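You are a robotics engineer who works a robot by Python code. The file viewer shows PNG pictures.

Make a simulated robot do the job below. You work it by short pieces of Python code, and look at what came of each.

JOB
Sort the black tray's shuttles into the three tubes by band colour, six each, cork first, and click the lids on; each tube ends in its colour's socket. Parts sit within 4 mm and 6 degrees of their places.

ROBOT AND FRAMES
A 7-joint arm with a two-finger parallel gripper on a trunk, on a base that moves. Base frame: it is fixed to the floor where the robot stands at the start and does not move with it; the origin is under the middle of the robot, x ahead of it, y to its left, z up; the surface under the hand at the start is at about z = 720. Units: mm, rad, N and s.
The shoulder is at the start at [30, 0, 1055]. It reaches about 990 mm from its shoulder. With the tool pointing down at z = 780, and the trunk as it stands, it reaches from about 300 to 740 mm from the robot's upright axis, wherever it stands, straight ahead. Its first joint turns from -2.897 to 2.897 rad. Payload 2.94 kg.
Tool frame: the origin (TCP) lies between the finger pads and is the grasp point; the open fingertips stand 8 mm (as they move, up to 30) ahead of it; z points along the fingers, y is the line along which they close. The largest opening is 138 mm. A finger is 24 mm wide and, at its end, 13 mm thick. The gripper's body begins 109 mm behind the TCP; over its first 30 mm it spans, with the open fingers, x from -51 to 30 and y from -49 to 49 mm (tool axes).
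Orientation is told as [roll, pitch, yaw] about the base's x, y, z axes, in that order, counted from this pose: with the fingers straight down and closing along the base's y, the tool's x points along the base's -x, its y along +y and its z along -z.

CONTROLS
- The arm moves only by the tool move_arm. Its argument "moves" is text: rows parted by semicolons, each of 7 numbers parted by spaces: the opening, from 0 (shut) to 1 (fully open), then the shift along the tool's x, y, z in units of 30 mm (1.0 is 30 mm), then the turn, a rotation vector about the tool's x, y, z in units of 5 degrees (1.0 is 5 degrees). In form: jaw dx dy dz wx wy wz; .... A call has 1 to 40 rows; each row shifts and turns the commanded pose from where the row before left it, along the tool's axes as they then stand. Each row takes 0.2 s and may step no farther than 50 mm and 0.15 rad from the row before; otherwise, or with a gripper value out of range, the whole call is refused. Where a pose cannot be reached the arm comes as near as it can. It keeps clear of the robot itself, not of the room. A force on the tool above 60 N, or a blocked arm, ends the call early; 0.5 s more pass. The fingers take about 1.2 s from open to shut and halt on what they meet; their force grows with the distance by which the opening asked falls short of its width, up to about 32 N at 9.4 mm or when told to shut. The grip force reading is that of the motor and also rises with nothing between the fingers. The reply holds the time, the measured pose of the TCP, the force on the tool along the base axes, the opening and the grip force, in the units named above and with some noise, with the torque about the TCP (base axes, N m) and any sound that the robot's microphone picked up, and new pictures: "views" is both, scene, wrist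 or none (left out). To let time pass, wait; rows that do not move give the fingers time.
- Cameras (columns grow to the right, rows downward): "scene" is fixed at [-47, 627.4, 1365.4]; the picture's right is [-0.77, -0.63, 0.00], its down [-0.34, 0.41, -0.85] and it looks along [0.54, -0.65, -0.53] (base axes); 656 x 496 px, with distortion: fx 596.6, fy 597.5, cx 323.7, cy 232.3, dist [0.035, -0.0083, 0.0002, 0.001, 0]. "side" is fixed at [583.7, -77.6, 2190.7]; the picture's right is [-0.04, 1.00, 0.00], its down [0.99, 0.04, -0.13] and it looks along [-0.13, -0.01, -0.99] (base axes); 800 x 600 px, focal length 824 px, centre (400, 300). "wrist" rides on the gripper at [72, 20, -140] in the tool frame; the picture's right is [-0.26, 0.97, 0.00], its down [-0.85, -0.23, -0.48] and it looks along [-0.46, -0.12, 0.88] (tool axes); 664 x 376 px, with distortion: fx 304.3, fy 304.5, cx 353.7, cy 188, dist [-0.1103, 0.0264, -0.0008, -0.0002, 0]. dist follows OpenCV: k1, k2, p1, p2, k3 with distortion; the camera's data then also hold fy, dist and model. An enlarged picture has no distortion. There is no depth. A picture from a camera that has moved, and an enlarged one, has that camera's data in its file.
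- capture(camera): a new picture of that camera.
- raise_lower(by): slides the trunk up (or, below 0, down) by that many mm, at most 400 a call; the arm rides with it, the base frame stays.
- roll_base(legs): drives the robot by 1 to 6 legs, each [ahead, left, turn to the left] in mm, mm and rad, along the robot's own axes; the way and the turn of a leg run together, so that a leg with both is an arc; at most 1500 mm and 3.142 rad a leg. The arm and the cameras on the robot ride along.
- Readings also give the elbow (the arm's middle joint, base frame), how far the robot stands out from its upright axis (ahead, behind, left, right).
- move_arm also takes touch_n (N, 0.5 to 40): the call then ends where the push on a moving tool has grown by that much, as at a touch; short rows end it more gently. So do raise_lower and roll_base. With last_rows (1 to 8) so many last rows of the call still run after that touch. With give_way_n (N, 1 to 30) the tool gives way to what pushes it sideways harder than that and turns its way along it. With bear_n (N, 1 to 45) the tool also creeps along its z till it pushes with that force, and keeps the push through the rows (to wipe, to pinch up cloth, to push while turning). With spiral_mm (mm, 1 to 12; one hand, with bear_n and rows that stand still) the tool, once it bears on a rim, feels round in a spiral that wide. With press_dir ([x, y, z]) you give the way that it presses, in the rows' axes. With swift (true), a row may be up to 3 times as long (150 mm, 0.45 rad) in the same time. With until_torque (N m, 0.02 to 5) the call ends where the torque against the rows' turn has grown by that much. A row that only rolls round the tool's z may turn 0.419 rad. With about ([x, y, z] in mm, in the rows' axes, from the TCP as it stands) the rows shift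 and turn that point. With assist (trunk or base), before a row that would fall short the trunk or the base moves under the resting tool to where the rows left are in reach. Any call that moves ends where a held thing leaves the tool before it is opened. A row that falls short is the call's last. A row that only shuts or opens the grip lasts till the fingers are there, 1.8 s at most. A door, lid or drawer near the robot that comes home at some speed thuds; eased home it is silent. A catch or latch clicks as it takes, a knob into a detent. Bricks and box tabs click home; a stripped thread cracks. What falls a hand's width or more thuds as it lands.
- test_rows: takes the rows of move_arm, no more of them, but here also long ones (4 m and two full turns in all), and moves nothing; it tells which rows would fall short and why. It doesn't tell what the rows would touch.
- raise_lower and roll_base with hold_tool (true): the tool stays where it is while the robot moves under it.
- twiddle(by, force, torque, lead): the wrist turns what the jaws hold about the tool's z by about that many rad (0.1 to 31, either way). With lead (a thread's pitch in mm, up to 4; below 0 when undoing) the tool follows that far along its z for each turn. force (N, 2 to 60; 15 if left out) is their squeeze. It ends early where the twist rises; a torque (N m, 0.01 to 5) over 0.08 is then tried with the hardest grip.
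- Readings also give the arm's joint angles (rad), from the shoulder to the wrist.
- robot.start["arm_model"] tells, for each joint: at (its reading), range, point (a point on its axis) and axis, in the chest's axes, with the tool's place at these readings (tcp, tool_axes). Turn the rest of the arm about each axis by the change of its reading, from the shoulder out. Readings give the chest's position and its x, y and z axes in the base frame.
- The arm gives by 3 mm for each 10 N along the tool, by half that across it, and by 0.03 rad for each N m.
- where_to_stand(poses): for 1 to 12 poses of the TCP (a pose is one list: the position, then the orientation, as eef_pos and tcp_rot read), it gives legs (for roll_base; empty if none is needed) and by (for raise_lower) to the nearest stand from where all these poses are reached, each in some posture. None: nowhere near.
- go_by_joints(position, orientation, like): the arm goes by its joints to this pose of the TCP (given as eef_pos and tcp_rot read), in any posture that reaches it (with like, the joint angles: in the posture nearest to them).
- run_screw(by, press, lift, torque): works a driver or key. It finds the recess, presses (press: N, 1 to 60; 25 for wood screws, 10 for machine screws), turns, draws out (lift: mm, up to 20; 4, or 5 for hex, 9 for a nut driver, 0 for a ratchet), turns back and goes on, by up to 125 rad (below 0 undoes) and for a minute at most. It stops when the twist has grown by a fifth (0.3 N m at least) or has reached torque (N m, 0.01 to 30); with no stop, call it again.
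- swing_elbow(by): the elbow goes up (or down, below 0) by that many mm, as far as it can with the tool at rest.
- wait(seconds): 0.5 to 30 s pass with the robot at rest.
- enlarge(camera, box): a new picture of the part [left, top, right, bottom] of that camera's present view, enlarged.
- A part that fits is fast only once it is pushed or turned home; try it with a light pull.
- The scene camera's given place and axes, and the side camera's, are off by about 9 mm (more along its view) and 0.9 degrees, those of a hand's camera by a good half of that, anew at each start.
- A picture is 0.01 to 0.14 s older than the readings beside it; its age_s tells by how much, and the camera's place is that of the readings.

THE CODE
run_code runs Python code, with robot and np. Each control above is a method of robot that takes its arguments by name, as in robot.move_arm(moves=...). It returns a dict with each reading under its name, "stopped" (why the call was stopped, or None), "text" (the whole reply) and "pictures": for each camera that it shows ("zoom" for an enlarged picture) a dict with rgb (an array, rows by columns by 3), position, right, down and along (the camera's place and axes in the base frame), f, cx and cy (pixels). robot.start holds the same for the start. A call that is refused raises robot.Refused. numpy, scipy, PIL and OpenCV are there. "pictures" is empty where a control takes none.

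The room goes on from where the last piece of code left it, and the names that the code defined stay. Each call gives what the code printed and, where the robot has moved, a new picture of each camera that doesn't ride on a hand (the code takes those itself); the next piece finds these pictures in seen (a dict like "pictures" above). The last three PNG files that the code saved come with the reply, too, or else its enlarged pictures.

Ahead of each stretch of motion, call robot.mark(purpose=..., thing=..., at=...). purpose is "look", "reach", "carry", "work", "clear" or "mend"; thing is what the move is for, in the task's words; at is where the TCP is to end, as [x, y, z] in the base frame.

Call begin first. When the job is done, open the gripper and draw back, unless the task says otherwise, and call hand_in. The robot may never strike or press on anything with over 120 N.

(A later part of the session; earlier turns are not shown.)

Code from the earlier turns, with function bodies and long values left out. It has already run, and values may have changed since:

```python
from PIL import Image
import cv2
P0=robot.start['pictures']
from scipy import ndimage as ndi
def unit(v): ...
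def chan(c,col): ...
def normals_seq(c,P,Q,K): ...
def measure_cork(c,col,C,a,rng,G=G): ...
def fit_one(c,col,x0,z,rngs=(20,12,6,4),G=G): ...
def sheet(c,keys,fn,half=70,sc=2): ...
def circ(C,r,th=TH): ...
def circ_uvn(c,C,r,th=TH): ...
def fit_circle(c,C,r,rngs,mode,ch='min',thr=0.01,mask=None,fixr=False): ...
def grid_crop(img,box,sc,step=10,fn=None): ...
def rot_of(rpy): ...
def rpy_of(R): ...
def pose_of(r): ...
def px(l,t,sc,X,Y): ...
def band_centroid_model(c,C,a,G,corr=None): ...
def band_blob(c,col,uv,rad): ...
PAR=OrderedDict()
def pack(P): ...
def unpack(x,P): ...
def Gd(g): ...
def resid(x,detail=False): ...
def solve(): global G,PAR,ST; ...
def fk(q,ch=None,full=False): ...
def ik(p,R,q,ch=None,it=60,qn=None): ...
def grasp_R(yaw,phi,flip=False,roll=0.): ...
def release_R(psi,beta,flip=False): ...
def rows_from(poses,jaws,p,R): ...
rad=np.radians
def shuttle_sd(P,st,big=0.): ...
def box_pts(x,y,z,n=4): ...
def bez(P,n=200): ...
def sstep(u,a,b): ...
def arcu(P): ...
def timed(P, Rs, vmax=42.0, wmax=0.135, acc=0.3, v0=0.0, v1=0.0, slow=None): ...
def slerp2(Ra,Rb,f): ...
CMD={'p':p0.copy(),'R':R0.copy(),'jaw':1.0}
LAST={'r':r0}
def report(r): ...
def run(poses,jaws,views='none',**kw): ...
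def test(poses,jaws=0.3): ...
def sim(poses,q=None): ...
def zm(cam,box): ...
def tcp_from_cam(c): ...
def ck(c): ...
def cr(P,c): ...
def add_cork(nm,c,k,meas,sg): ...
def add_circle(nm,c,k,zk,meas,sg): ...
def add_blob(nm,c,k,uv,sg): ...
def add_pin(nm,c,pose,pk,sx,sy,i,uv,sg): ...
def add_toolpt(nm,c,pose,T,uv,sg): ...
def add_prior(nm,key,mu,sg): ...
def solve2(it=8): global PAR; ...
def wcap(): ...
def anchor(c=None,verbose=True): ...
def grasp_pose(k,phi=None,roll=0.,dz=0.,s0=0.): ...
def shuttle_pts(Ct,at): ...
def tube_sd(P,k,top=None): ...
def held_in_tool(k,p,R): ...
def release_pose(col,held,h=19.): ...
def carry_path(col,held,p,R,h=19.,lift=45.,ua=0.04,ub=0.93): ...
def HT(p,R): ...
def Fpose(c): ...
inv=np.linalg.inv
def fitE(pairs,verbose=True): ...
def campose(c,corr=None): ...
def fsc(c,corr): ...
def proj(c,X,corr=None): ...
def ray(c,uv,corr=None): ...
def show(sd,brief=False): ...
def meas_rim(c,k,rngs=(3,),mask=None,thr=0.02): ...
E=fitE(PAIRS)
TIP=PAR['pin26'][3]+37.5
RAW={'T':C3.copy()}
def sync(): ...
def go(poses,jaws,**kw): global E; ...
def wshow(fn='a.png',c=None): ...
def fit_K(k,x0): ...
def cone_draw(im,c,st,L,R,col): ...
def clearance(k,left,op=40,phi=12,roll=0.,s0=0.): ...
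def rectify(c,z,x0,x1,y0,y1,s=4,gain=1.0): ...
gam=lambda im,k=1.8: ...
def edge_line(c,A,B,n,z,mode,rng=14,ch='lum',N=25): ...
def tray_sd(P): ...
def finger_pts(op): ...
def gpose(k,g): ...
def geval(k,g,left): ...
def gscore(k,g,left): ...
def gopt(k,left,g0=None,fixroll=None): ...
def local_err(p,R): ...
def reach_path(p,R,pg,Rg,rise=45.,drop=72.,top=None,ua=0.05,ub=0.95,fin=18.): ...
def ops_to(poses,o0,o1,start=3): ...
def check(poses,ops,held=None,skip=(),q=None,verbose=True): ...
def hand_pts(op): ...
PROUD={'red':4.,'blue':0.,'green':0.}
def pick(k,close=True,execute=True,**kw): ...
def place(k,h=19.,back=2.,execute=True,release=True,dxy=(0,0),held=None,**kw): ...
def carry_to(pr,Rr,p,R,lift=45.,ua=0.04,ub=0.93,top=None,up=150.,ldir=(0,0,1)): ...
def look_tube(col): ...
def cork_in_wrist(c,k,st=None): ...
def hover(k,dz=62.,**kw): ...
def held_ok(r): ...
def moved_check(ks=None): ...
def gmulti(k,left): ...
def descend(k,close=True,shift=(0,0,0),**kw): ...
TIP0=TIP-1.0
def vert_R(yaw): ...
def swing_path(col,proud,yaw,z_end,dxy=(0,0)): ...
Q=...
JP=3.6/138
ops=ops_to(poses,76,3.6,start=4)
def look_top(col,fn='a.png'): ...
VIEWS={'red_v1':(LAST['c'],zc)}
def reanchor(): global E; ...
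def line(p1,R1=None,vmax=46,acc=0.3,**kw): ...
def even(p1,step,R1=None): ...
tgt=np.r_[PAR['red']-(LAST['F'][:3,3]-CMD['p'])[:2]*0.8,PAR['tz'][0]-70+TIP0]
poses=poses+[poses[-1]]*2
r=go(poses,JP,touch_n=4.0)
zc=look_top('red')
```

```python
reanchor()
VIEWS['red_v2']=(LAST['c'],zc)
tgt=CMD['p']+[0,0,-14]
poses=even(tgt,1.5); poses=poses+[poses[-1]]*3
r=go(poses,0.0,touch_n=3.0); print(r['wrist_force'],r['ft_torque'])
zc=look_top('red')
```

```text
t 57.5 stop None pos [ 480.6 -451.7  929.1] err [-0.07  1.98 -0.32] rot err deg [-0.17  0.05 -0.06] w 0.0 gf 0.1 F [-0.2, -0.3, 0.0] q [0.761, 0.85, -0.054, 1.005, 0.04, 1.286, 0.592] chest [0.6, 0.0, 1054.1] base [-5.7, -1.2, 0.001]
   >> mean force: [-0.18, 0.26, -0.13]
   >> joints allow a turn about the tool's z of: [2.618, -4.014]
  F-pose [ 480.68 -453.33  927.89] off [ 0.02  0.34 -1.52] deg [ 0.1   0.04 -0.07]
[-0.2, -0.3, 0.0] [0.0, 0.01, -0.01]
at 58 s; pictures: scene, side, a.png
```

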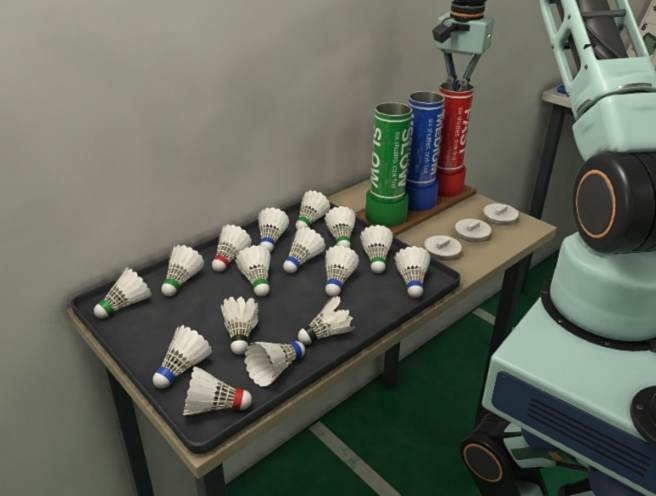

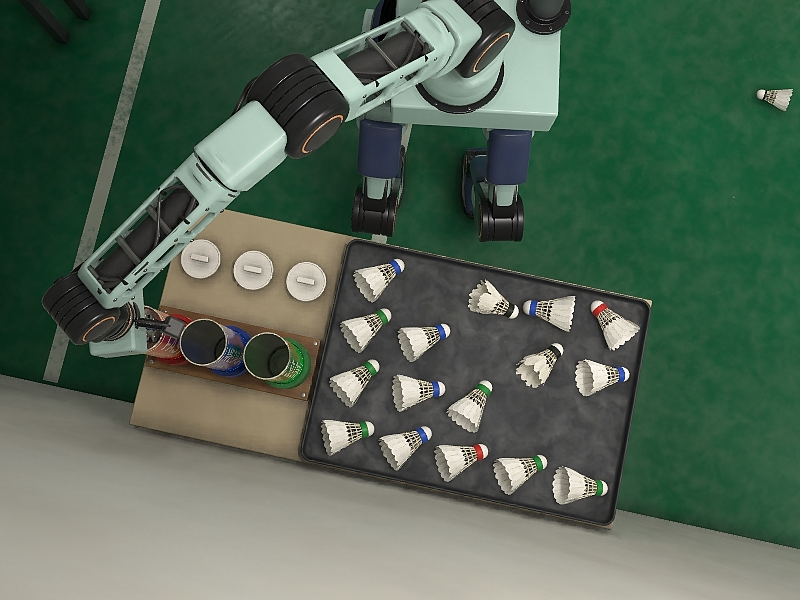

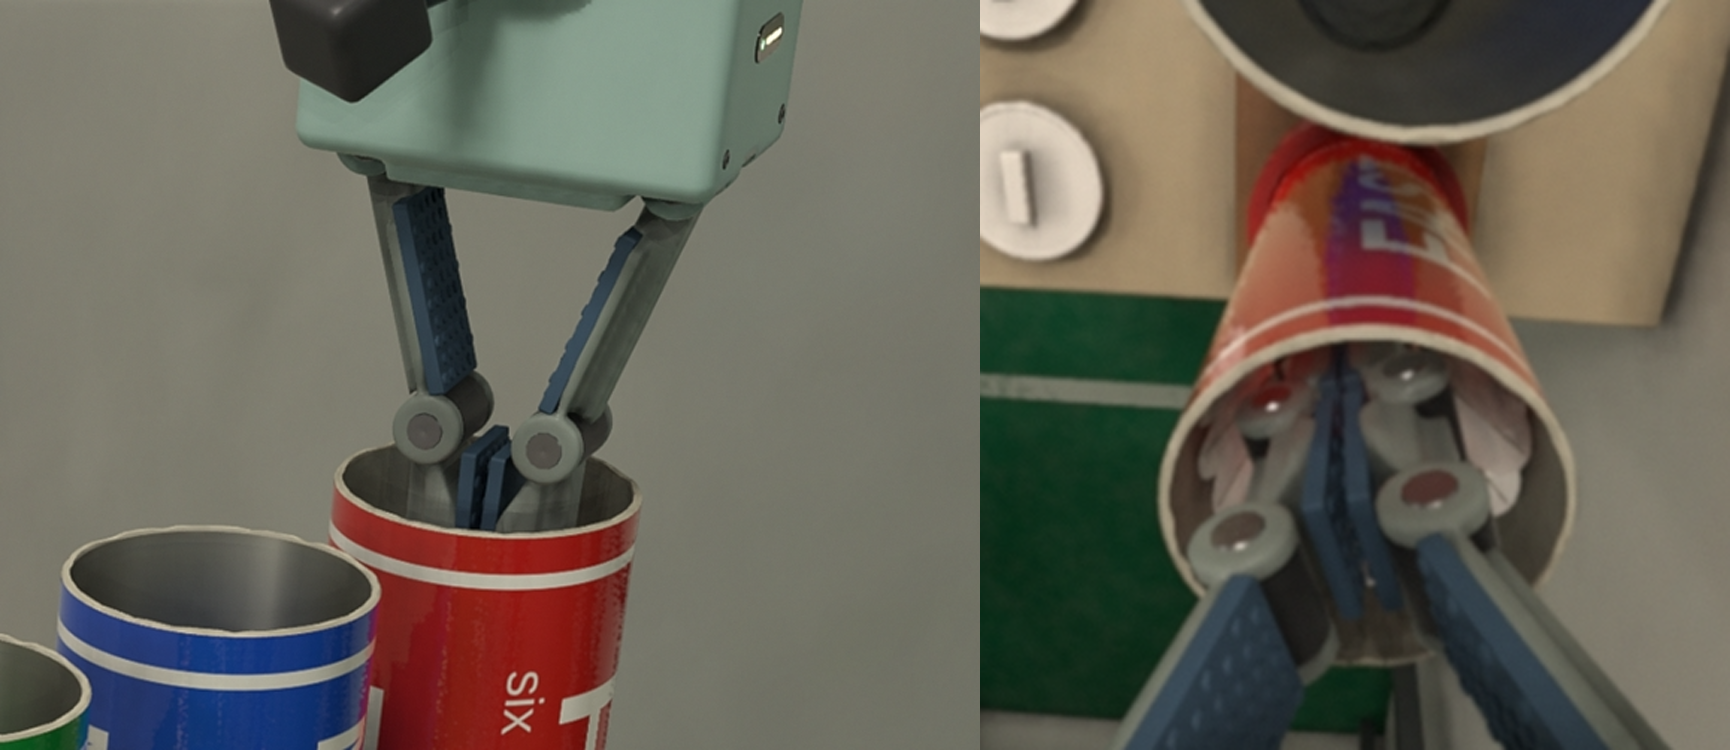

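```python
tgt=CMD['p']+[0,0,-19]
poses=even(tgt,3.2)
r=go(poses,0.0,touch_n=3.0)
if r['stopped']: reanchor()
cdeep=LAST['c']
robot.mark(purpose='clear',thing='fingers out of the red tube',at=(CMD['p']+[0,0,100]).round().tolist())
poses=line(CMD['p']+[0,0,45],vmax=16)
r=go(poses,0.0)
zc=look_top('red'); Image.fromarray(cv2.resize(cdeep['rgb'][20:330,200:510],(750,750),interpolation=cv2.INTER_CUBIC)).save('b.png')
```

```text
t 59.2 stop None pos [ 480.7 -451.9  909.7] err [ 0.03  1.78 -0.72] rot err deg [-0.05  0.07 -0.06] w 0.0 gf 0.1 F [-0.4, 0.2, 0.2] q [0.761, 0.867, -0.054, 1.031, 0.042, 1.244, 0.59] chest [0.7, -0.1, 1054.1] base [-5.7, -1.2, 0.001]
   >> joints allow a turn about the tool's z of: [2.618, -4.014]
  F-pose [ 479.72 -452.56  909.25] off [-0.94  1.11 -1.17] deg [ 0.05 -0.02  0.09]
t 60.9 stop None pos [ 480.8 -452.5  955. ] err [ 0.13  1.18 -0.42] rot err deg [-0.17  0.05 -0.06] w 0.0 gf 0.1 F [-0.6, -0.3, -1.0] q [0.757, 0.834, -0.059, 0.96, 0.044, 1.349, 0.592] chest [0.6, 0.0, 1054.1] base [-5.7, -1.2, 0.001]
   >> joints allow a turn about the tool's z of: [2.618, -3.84]
  F-pose [ 480.56 -453.41  954.43] off [-0.1   0.27 -0.98] deg [-0.01  0.    0.  ]
at 62 s; pictures: scene, side, a.png, b.png
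```

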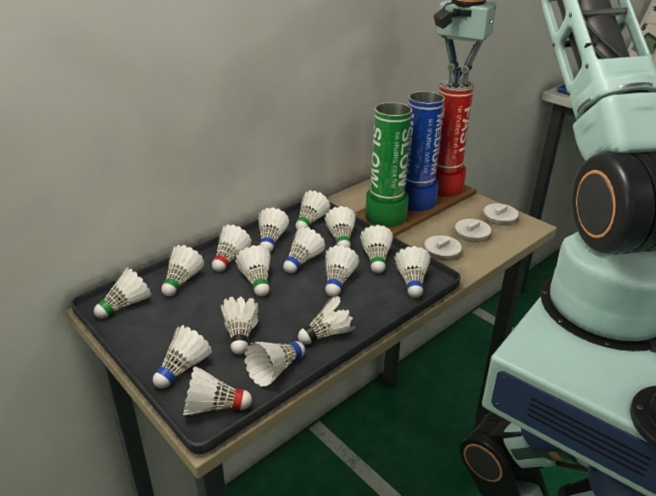

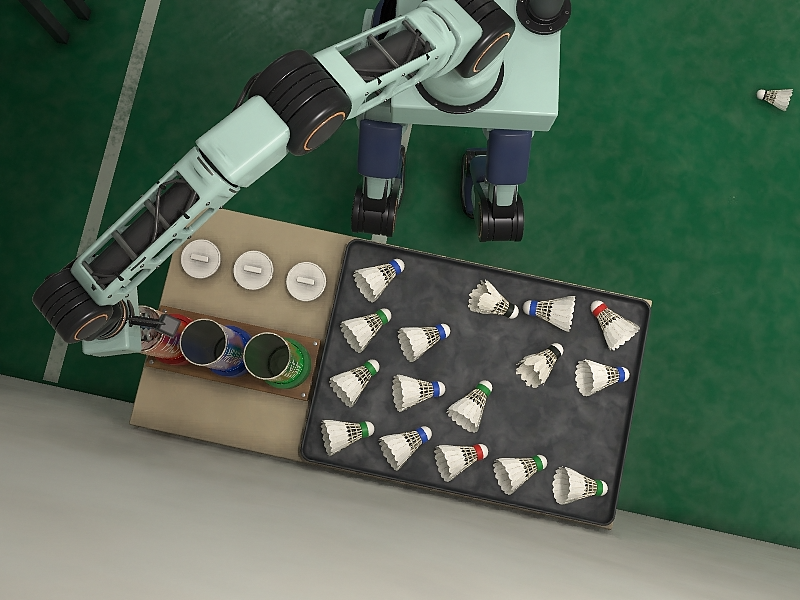

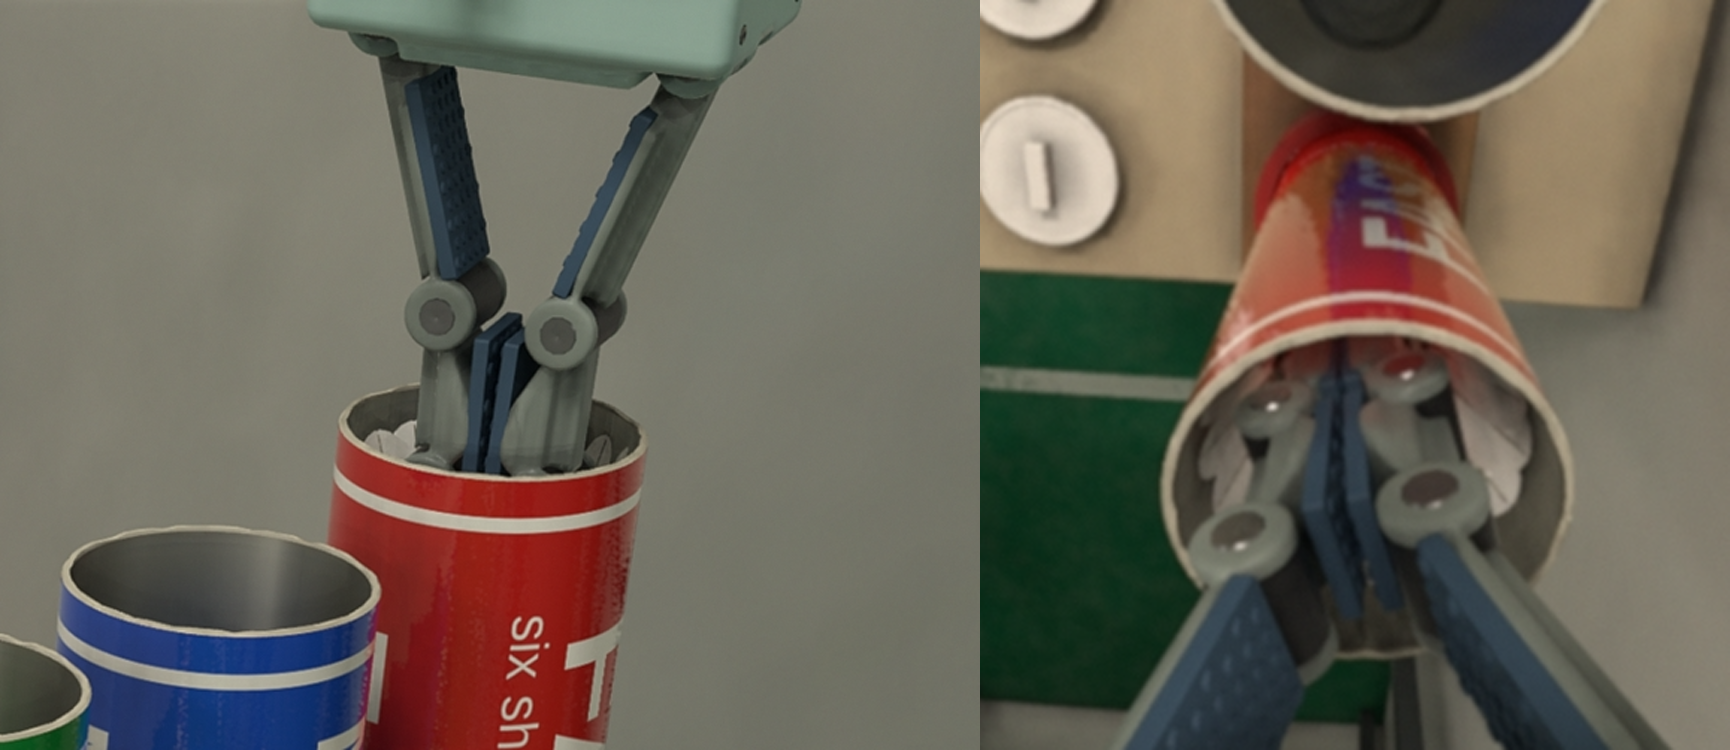

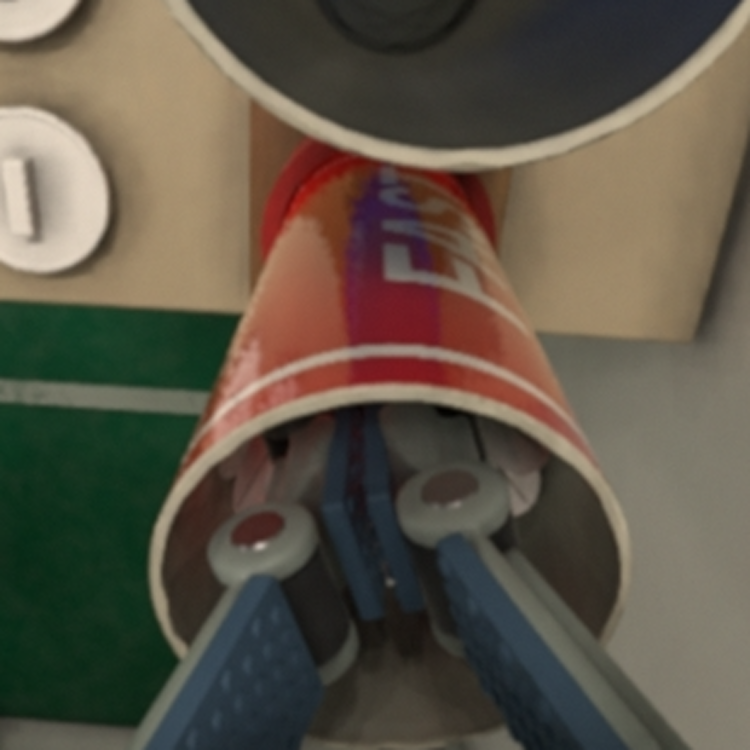

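```python
r=robot.wait(seconds=1.5); print(r['text'])
zc=zm('scene',[415,60,495,125]); zb=zm('scene',[420,145,500,210]); zs=zm('side',[130,300,330,400])
def fit_rim3(c,k,z0,rngs=(14,8,4),mask=None):
    best=None
    for z in np.arange(z0-1,z0+24,1.0):
        uv,nr=circ_uvn(c,np.r_[PAR[k],z],PAR['tz'][1]); v=ndi.map_coordinates(chan(c,'min'),[uv[:,1],uv[:,0]],order=1).mean()
        if best is None or v>best[0]: best=(v,z)
    return best
print(fit_rim3(zc,'red',967))
cw=wcap(); print(fit_rim3(cw,'red',967))
Image.fromarray(np.hstack([zc['rgb'],zb['rgb']])).save('a.png'); Image.fromarray(zs['rgb']).save('b.png')
Image.fromarray(cv2.resize(gam(cw['rgb'][120:310,260:460],1.4),None,fx=5,fy=5,interpolation=cv2.INTER_CUBIC)).save('c.png')
```

```text
time: 63.5
eef_pos: [480.7, -452.5, 954.8]
tcp_rot: [-0.001, -0.003, -1.399]
wrist_force: [0.8, 0.4, -0.1]
mean force: [-0.13, -0.14, 0.07]
ft_torque: [0.02, 0.03, 0.01]
gripper_width: 0.0
finger_force: 0.0
joint angles: [0.759, 0.834, -0.059, 0.958, 0.044, 1.349, 0.592]
elbow: [239.5, -201.4, 1270.4]
trunk travel left (down, up): [-275.0, 179.0]
robot x, y, heading: [-5.7, -1.2, 0.001]
stands out: [533.0, 283.0, 283.0, 505.0]
chest position: [0.6, 0.0, 1054.1]
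chest axes: [[1.0, 0.0, 0.0], [0.0, 1.0, 0.0], [0.0, 0.0, 1.0]]
(np.float32(0.4314508), np.float64(968.0))
(np.float32(0.34361798), np.float64(971.0))
at 63 s; pictures: scene, side, a.png, b.png, c.png
```

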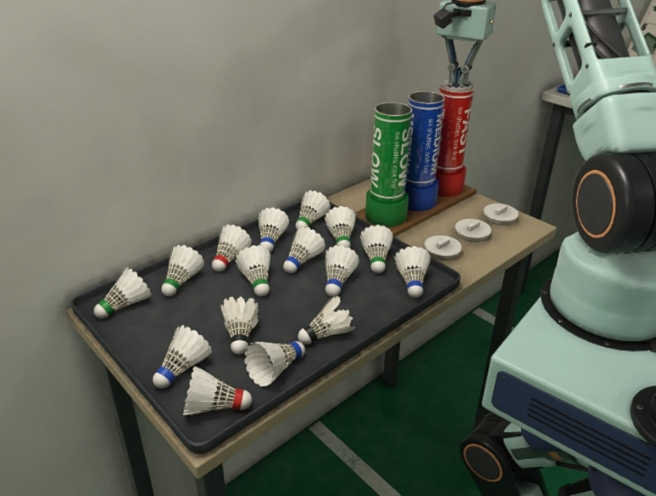

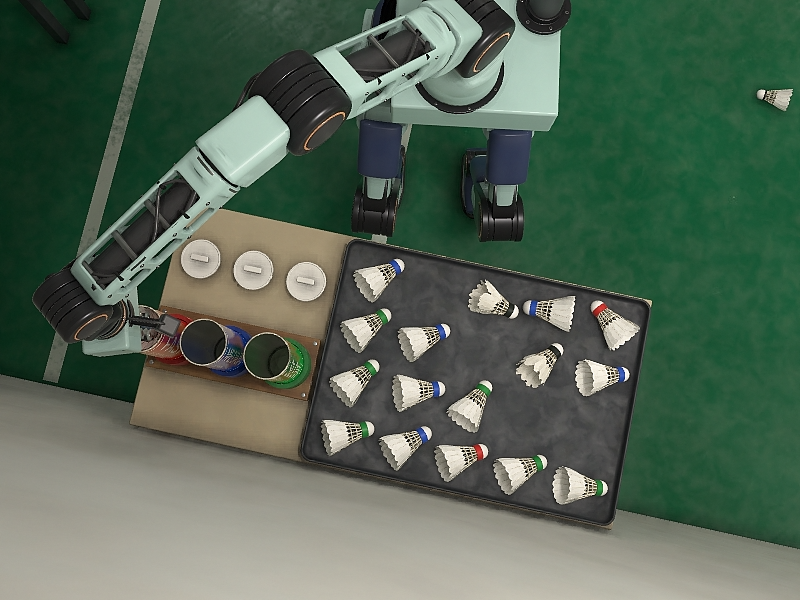

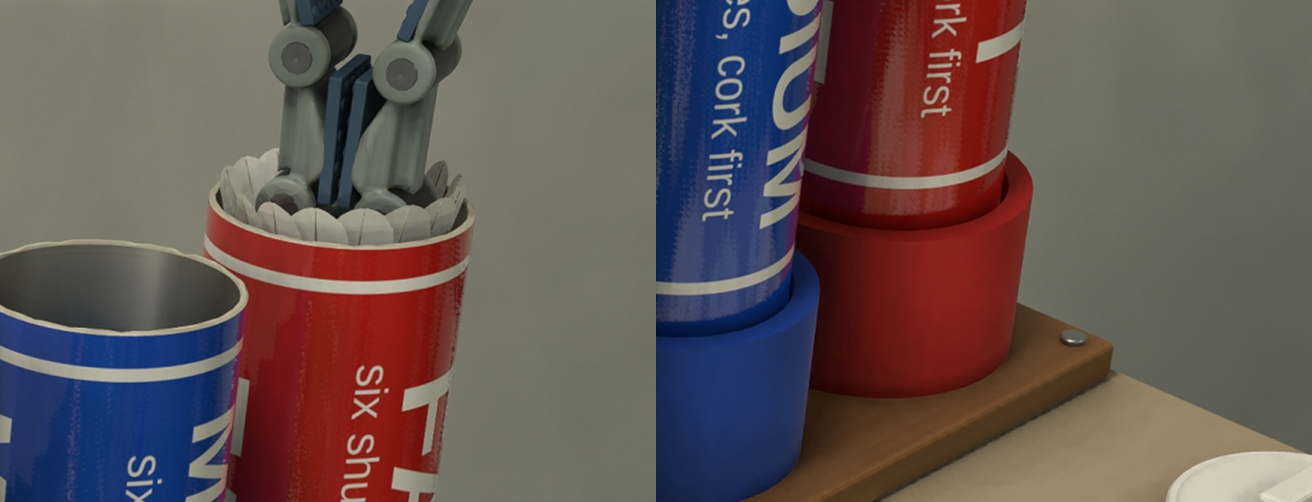

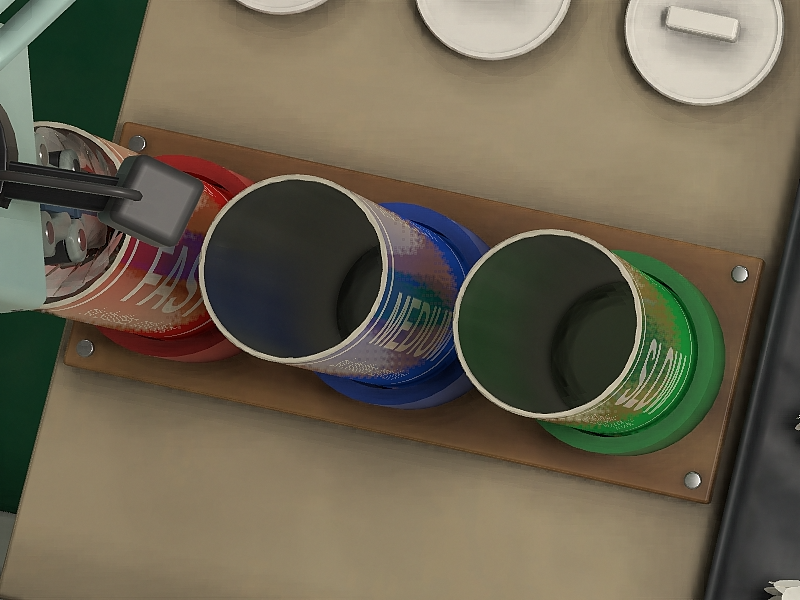

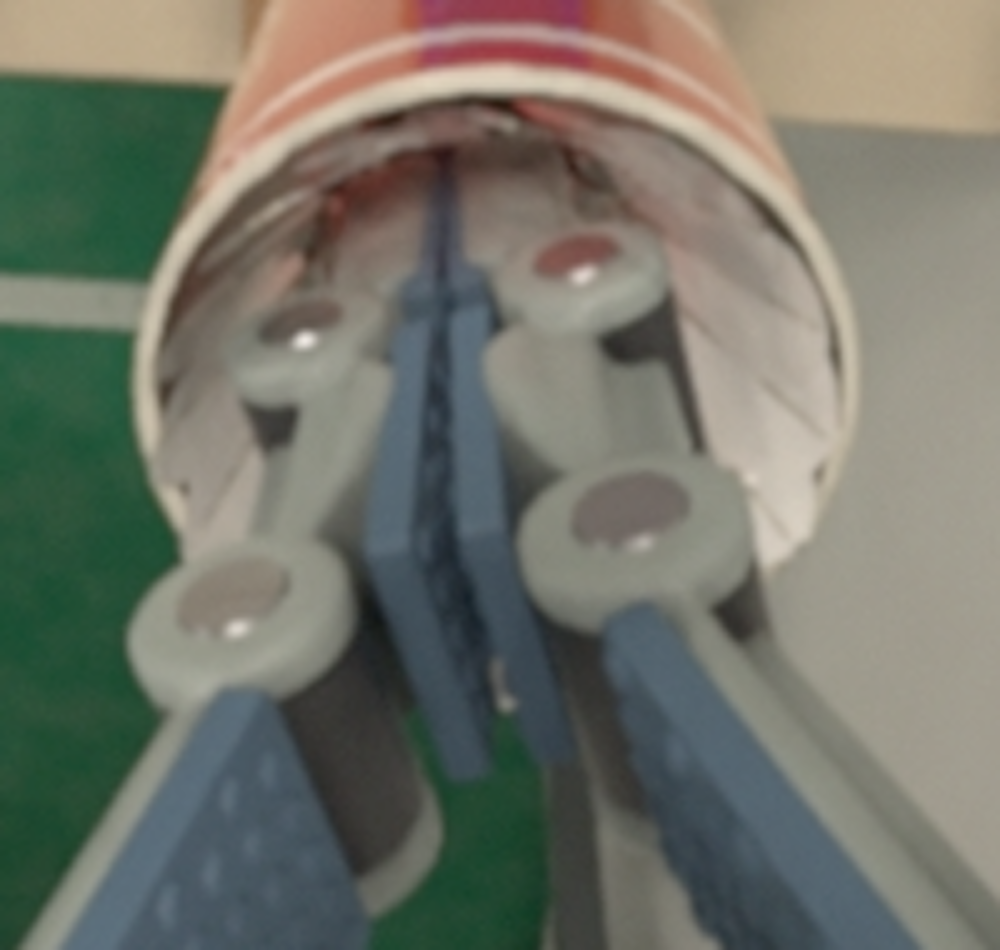

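```python
ref_w=wcap()
base=np.r_[CMD['p'][:2],PAR['tz'][0]-76+TIP0]
robot.mark(purpose='mend',thing='shuttle wedged on the fingertips',at=base.round().tolist())
r=go(even(base,4.5),0.0,touch_n=3.0)
if r['stopped']: reanchor()
else:
    side=-CMD['R'][:,0]
    poses=even(base+side*12,1.6); poses+= [poses[-1]]*2
    r=go(poses,0.0,touch_n=2.0)
    if r['stopped']: reanchor()
print('lateral',(LAST['F'][:3,3]-base)@CMD['R'])
zc=zm('scene',[415,60,495,125])
def wz(c): return cv2.resize(gam(c['rgb'][120:310,260:460],1.4),None,fx=3.5,fy=3.5,interpolation=cv2.INTER_CUBIC)
Image.fromarray(np.hstack([wz(ref_w),wz(LAST['c'])])).save('a.png'); Image.fromarray(zc['rgb']).save('b.png')
```

```text
t 64.9 stop stopped in row 5: the force on the tool changed by as much as was asked; the commanded pose now lies on the row's line, as far along as the tool got pos [ 480.2 -452.   942.5] err [-0.6   1.58 25.26] rot err deg [-0.18  0.05 -0.06] w 0.0 gf 0.1 F [0.2, 0.0, -0.7] q [0.757, 0.841, -0.059, 0.977, 0.045, 1.323, 0.59] chest [0.6, 0.0, 1054.1] base [-5.7, -1.2, 0.001]
   >> joints allow a turn about the tool's z of: [2.618, -3.84]
   >> stopped in row 5: the force on the tool changed by as much as was asked; the commanded pose now lies on the row's line, as far along as the tool got
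  F-pose [ 480.16 -452.28  944.16] off [-0.64  1.29 26.92] deg [ 0.02 -0.05 -0.01]
lateral [  1.39  -0.37 -26.92]
at 65 s; pictures: scene, side, a.png, b.png
```

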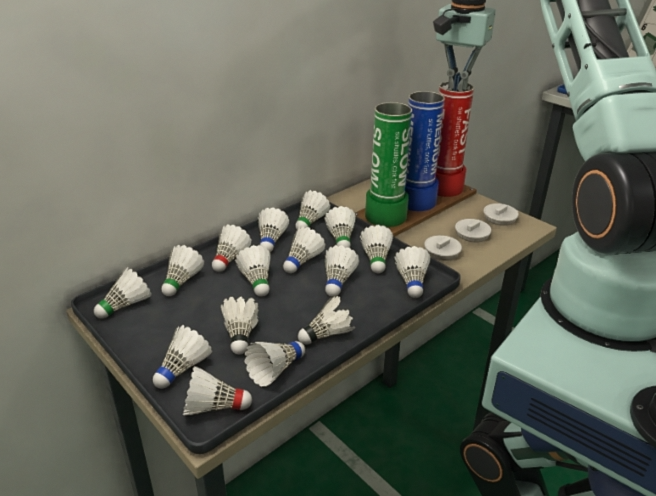

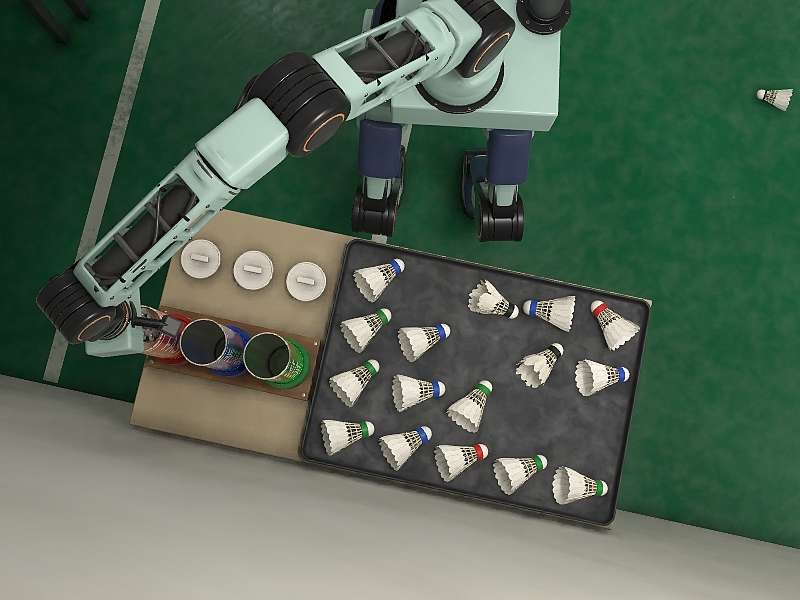

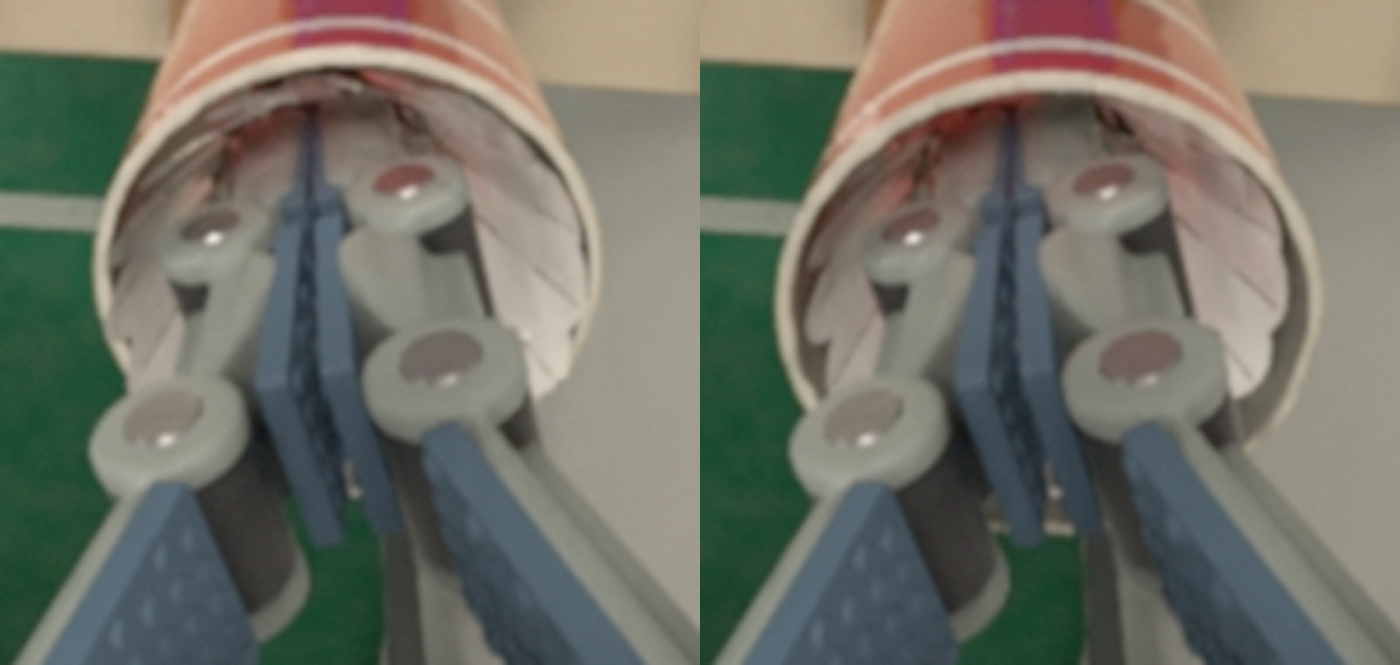

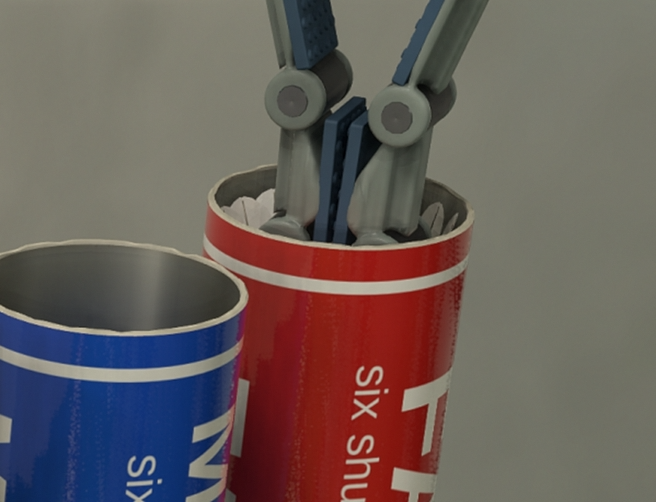

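```python
base=np.r_[CMD['p'][:2],PAR['tz'][0]-72+TIP0]
r=go(even(base,2.4),0.0,touch_n=3.0)
if r['stopped']: reanchor()
else:
    side=-CMD['R'][:,0]
    poses=even(base+side*12,1.6); poses+= [poses[-1]]*2
    r=go(poses,0.0,touch_n=2.0)
    if r['stopped']: reanchor()
print('lateral',(LAST['F'][:3,3]-base)@CMD['R'])
zc=zm('scene',[415,60,495,125])
Image.fromarray(np.hstack([wz(ref_w),wz(LAST['c'])])).save('a.png'); Image.fromarray(zc['rgb']).save('b.png')
```

```text
t 67.3 stop None pos [ 479.9 -453.5  921.9] err [-0.26 -1.22  0.66] rot err deg [-0.09  0.11 -0.05] w 0.0 gf 0.0 F [-0.8, -0.4, -0.4] q [0.757, 0.857, -0.061, 1.014, 0.047, 1.271, 0.588] chest [0.6, 0.0, 1054.1] base [-5.7, -1.2, 0.001]
   >> joints allow a turn about the tool's z of: [2.618, -4.014]
  F-pose [ 479.78 -453.32  920.39] off [-0.38 -1.04 -0.85] deg [-0.02  0.11 -0.02]
t 69.5 stop None pos [ 483.7 -463.7  921.5] err [1.48 0.4  0.26] rot err deg [-0.2   0.1  -0.05] w 0.0 gf 22.5 F [1.5, -1.1, -0.4] q [0.768, 0.894, -0.061, 0.948, 0.049, 1.302, 0.578] chest [0.6, 0.0, 1054.1] base [-5.7, -1.2, 0.001]
   >> mean force: [0.17, 0.31, 0.41]
   >> joints allow a turn about the tool's z of: [2.618, -3.84]
  F-pose [ 483.04 -464.38  920.81] off [ 0.82 -0.27 -0.43] deg [-0.04  0.02  0.03]
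lateral [-12.41   0.76   0.43]
at 70 s; pictures: scene, side, a.png, b.png
```

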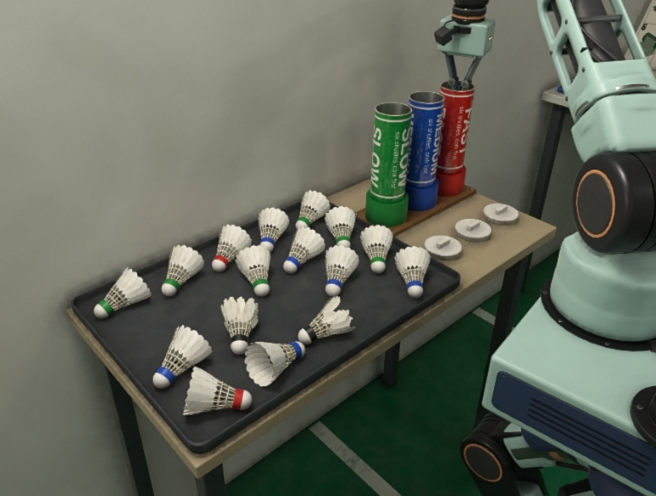

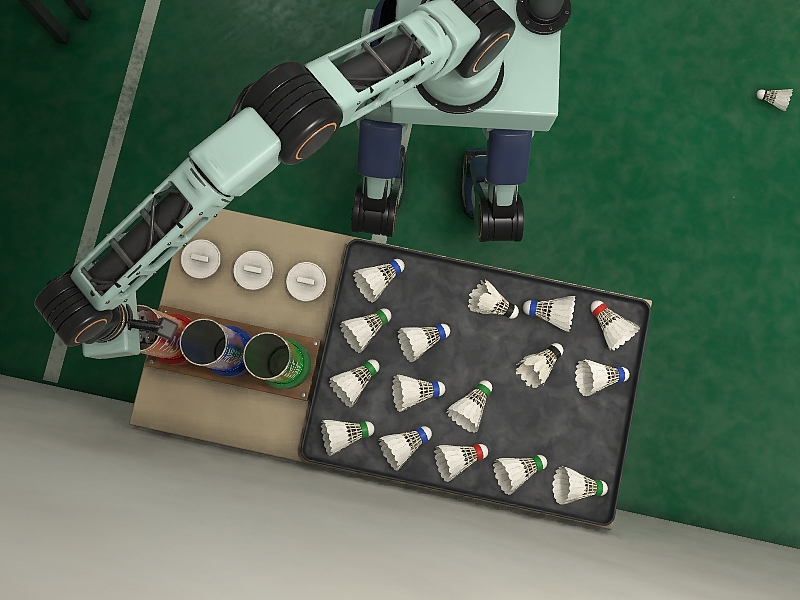

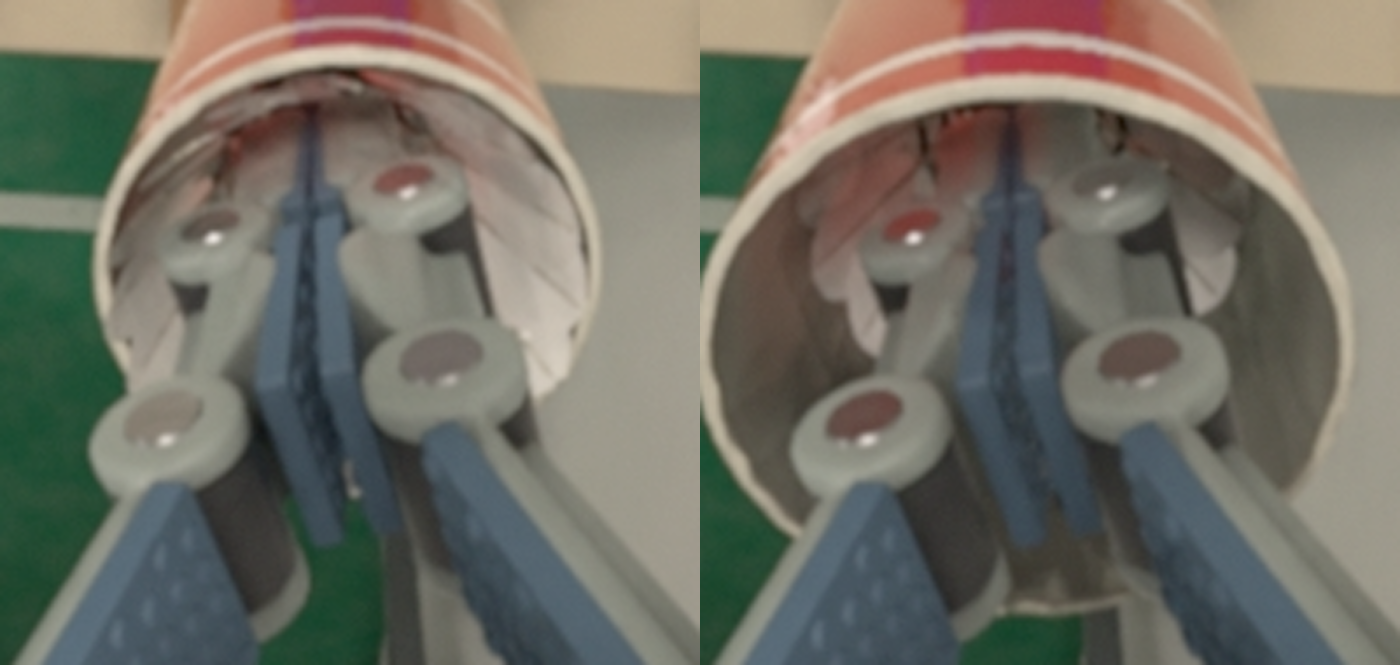

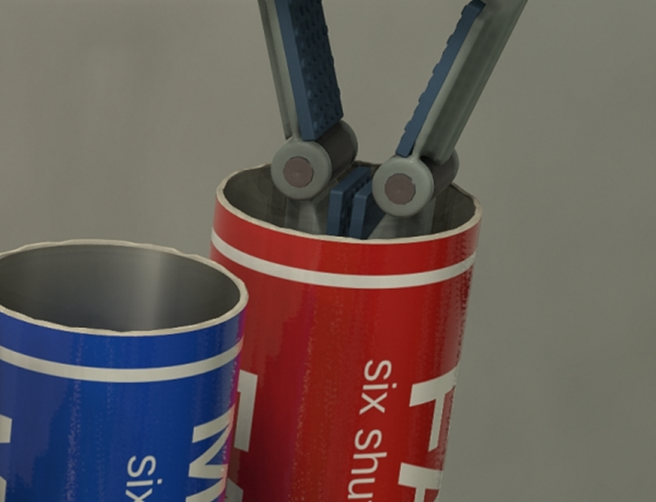

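```python
poses=even(np.r_[base[:2],base[2]+12],3.5)
poses+= [(poses[-1][0]+[0,0,dz],poses[-1][1]) for dz in (6,13,20)]
r=go(poses,0.0)
zc=zm('scene',[415,60,495,125])
Image.fromarray(np.hstack([wz(ref_w),wz(LAST['c'])])).save('a.png'); Image.fromarray(zc['rgb']).save('b.png')
```

```text
t 70.5 stop stopped in row 3: the held thing left the tool; the commanded pose is now the measured one pos [ 482.4 -459.2  924.5] err [  2.24  -6.92 -28.74] rot err deg [-0.09  0.11 -0.05] w 0.0 gf 25.3 F [0.1, 0.3, 0.6] q [0.763, 0.88, -0.063, 0.967, 0.049, 1.299, 0.581] chest [0.6, 0.0, 1054.1] base [-5.7, -1.2, 0.001]
   >> joints allow a turn about the tool's z of: [2.618, -3.84]
   >> stopped in row 3: the held thing left the tool; the commanded pose is now the measured one
  F-pose [ 482.34 -460.6   923.02] off [  2.19  -8.32 -30.22] deg [0.04 0.1  0.11]
at 71 s; pictures: scene, side, a.png, b.png
```

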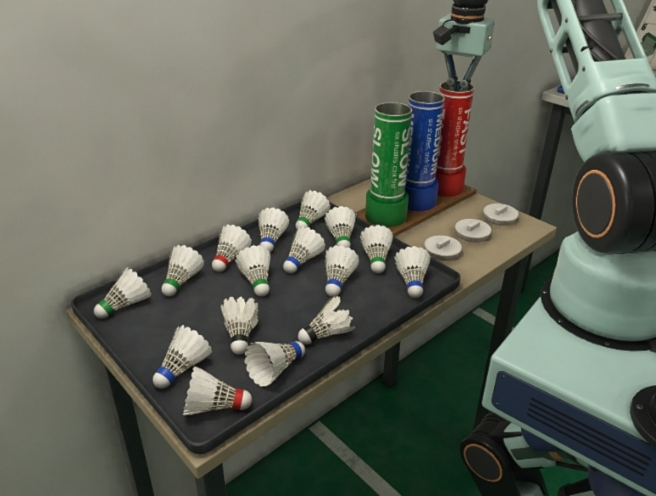

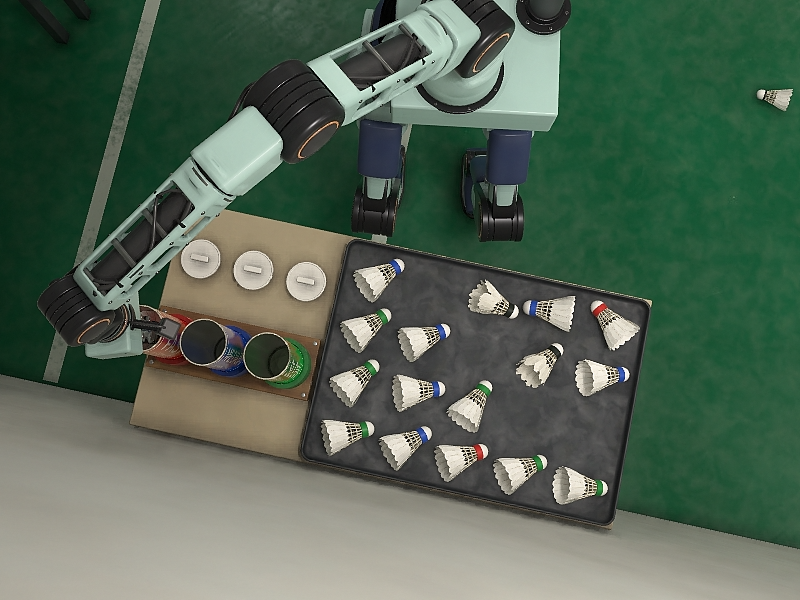

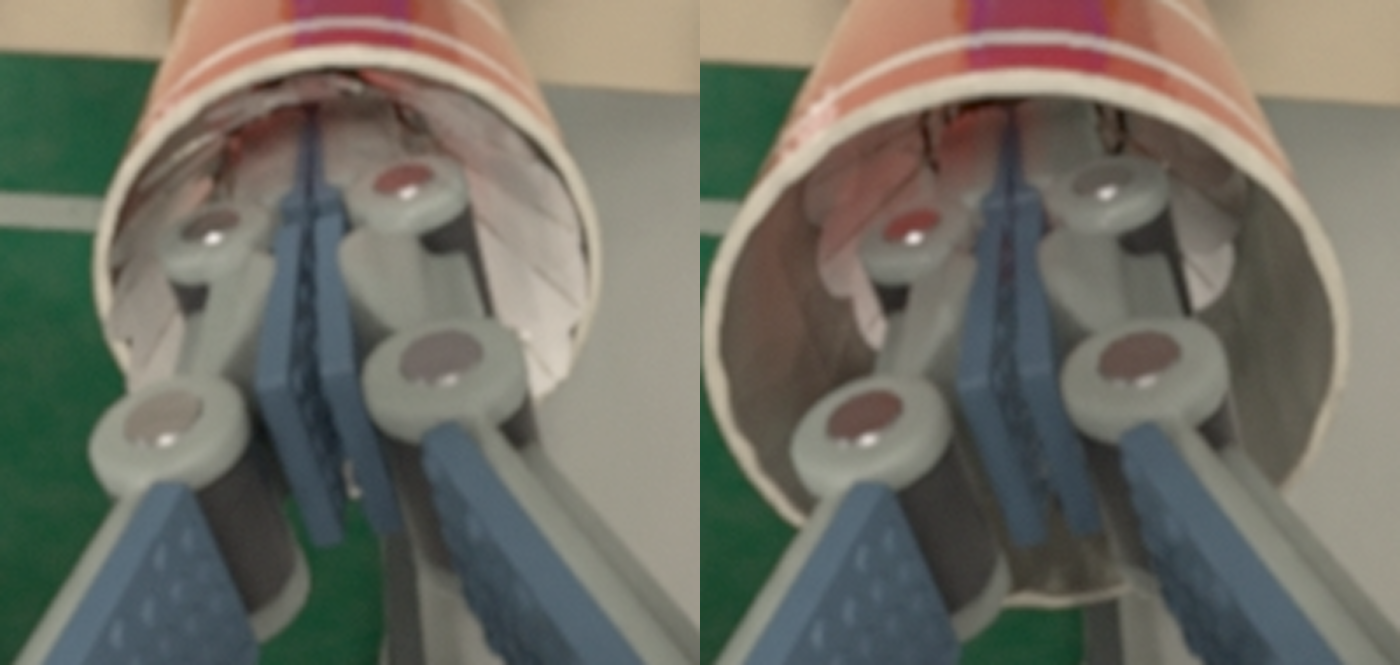

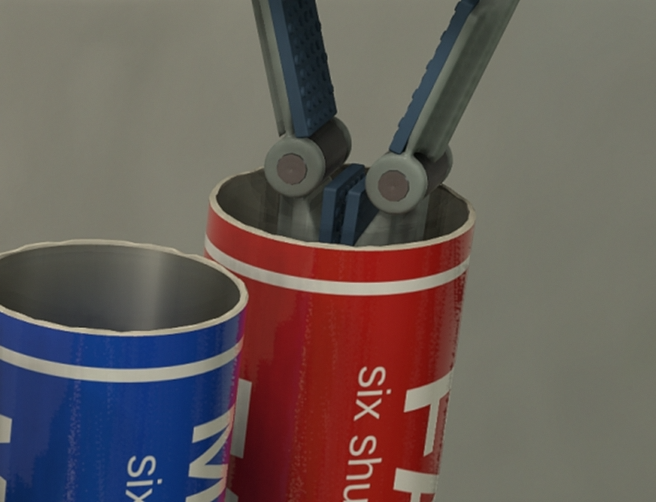

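```python
reanchor()
out_p=np.r_[PAR['red'],PAR['tz'][0]+22+TIP0]
robot.mark(purpose='clear',thing='fingers out of the red tube',at=out_p.round().tolist())
P=bez([CMD['p'],np.r_[out_p[:2],CMD['p'][2]+10],np.r_[out_p[:2],CMD['p'][2]+25],out_p])
poses=timed(P,slerp2(CMD['R'],CMD['R'],np.linspace(0,1,200)),vmax=20,acc=0.2)
r=go(poses,0.0)
zc=look_top('red'); VIEWS['red_v3']=(LAST['c'],zc)
```

```text
t 72.8 stop None pos [ 481.8 -452.5 1016.7] err [0.63 0.64 1.46] rot err deg [-0.24 -0.01 -0.15] w 0.0 gf 24.9 F [-0.4, 0.9, -0.2] q [0.757, 0.824, -0.072, 0.805, 0.051, 1.515, 0.59] chest [0.6, 0.0, 1054.1] base [-5.7, -1.2, 0.001]
   >> joints allow a turn about the tool's z of: [2.618, -3.84]
  F-pose [ 480.38 -451.11 1015.92] off [-0.78  2.03  0.67] deg [ 0.08 -0.07 -0.1 ]
at 73 s; pictures: scene, side, a.png
```

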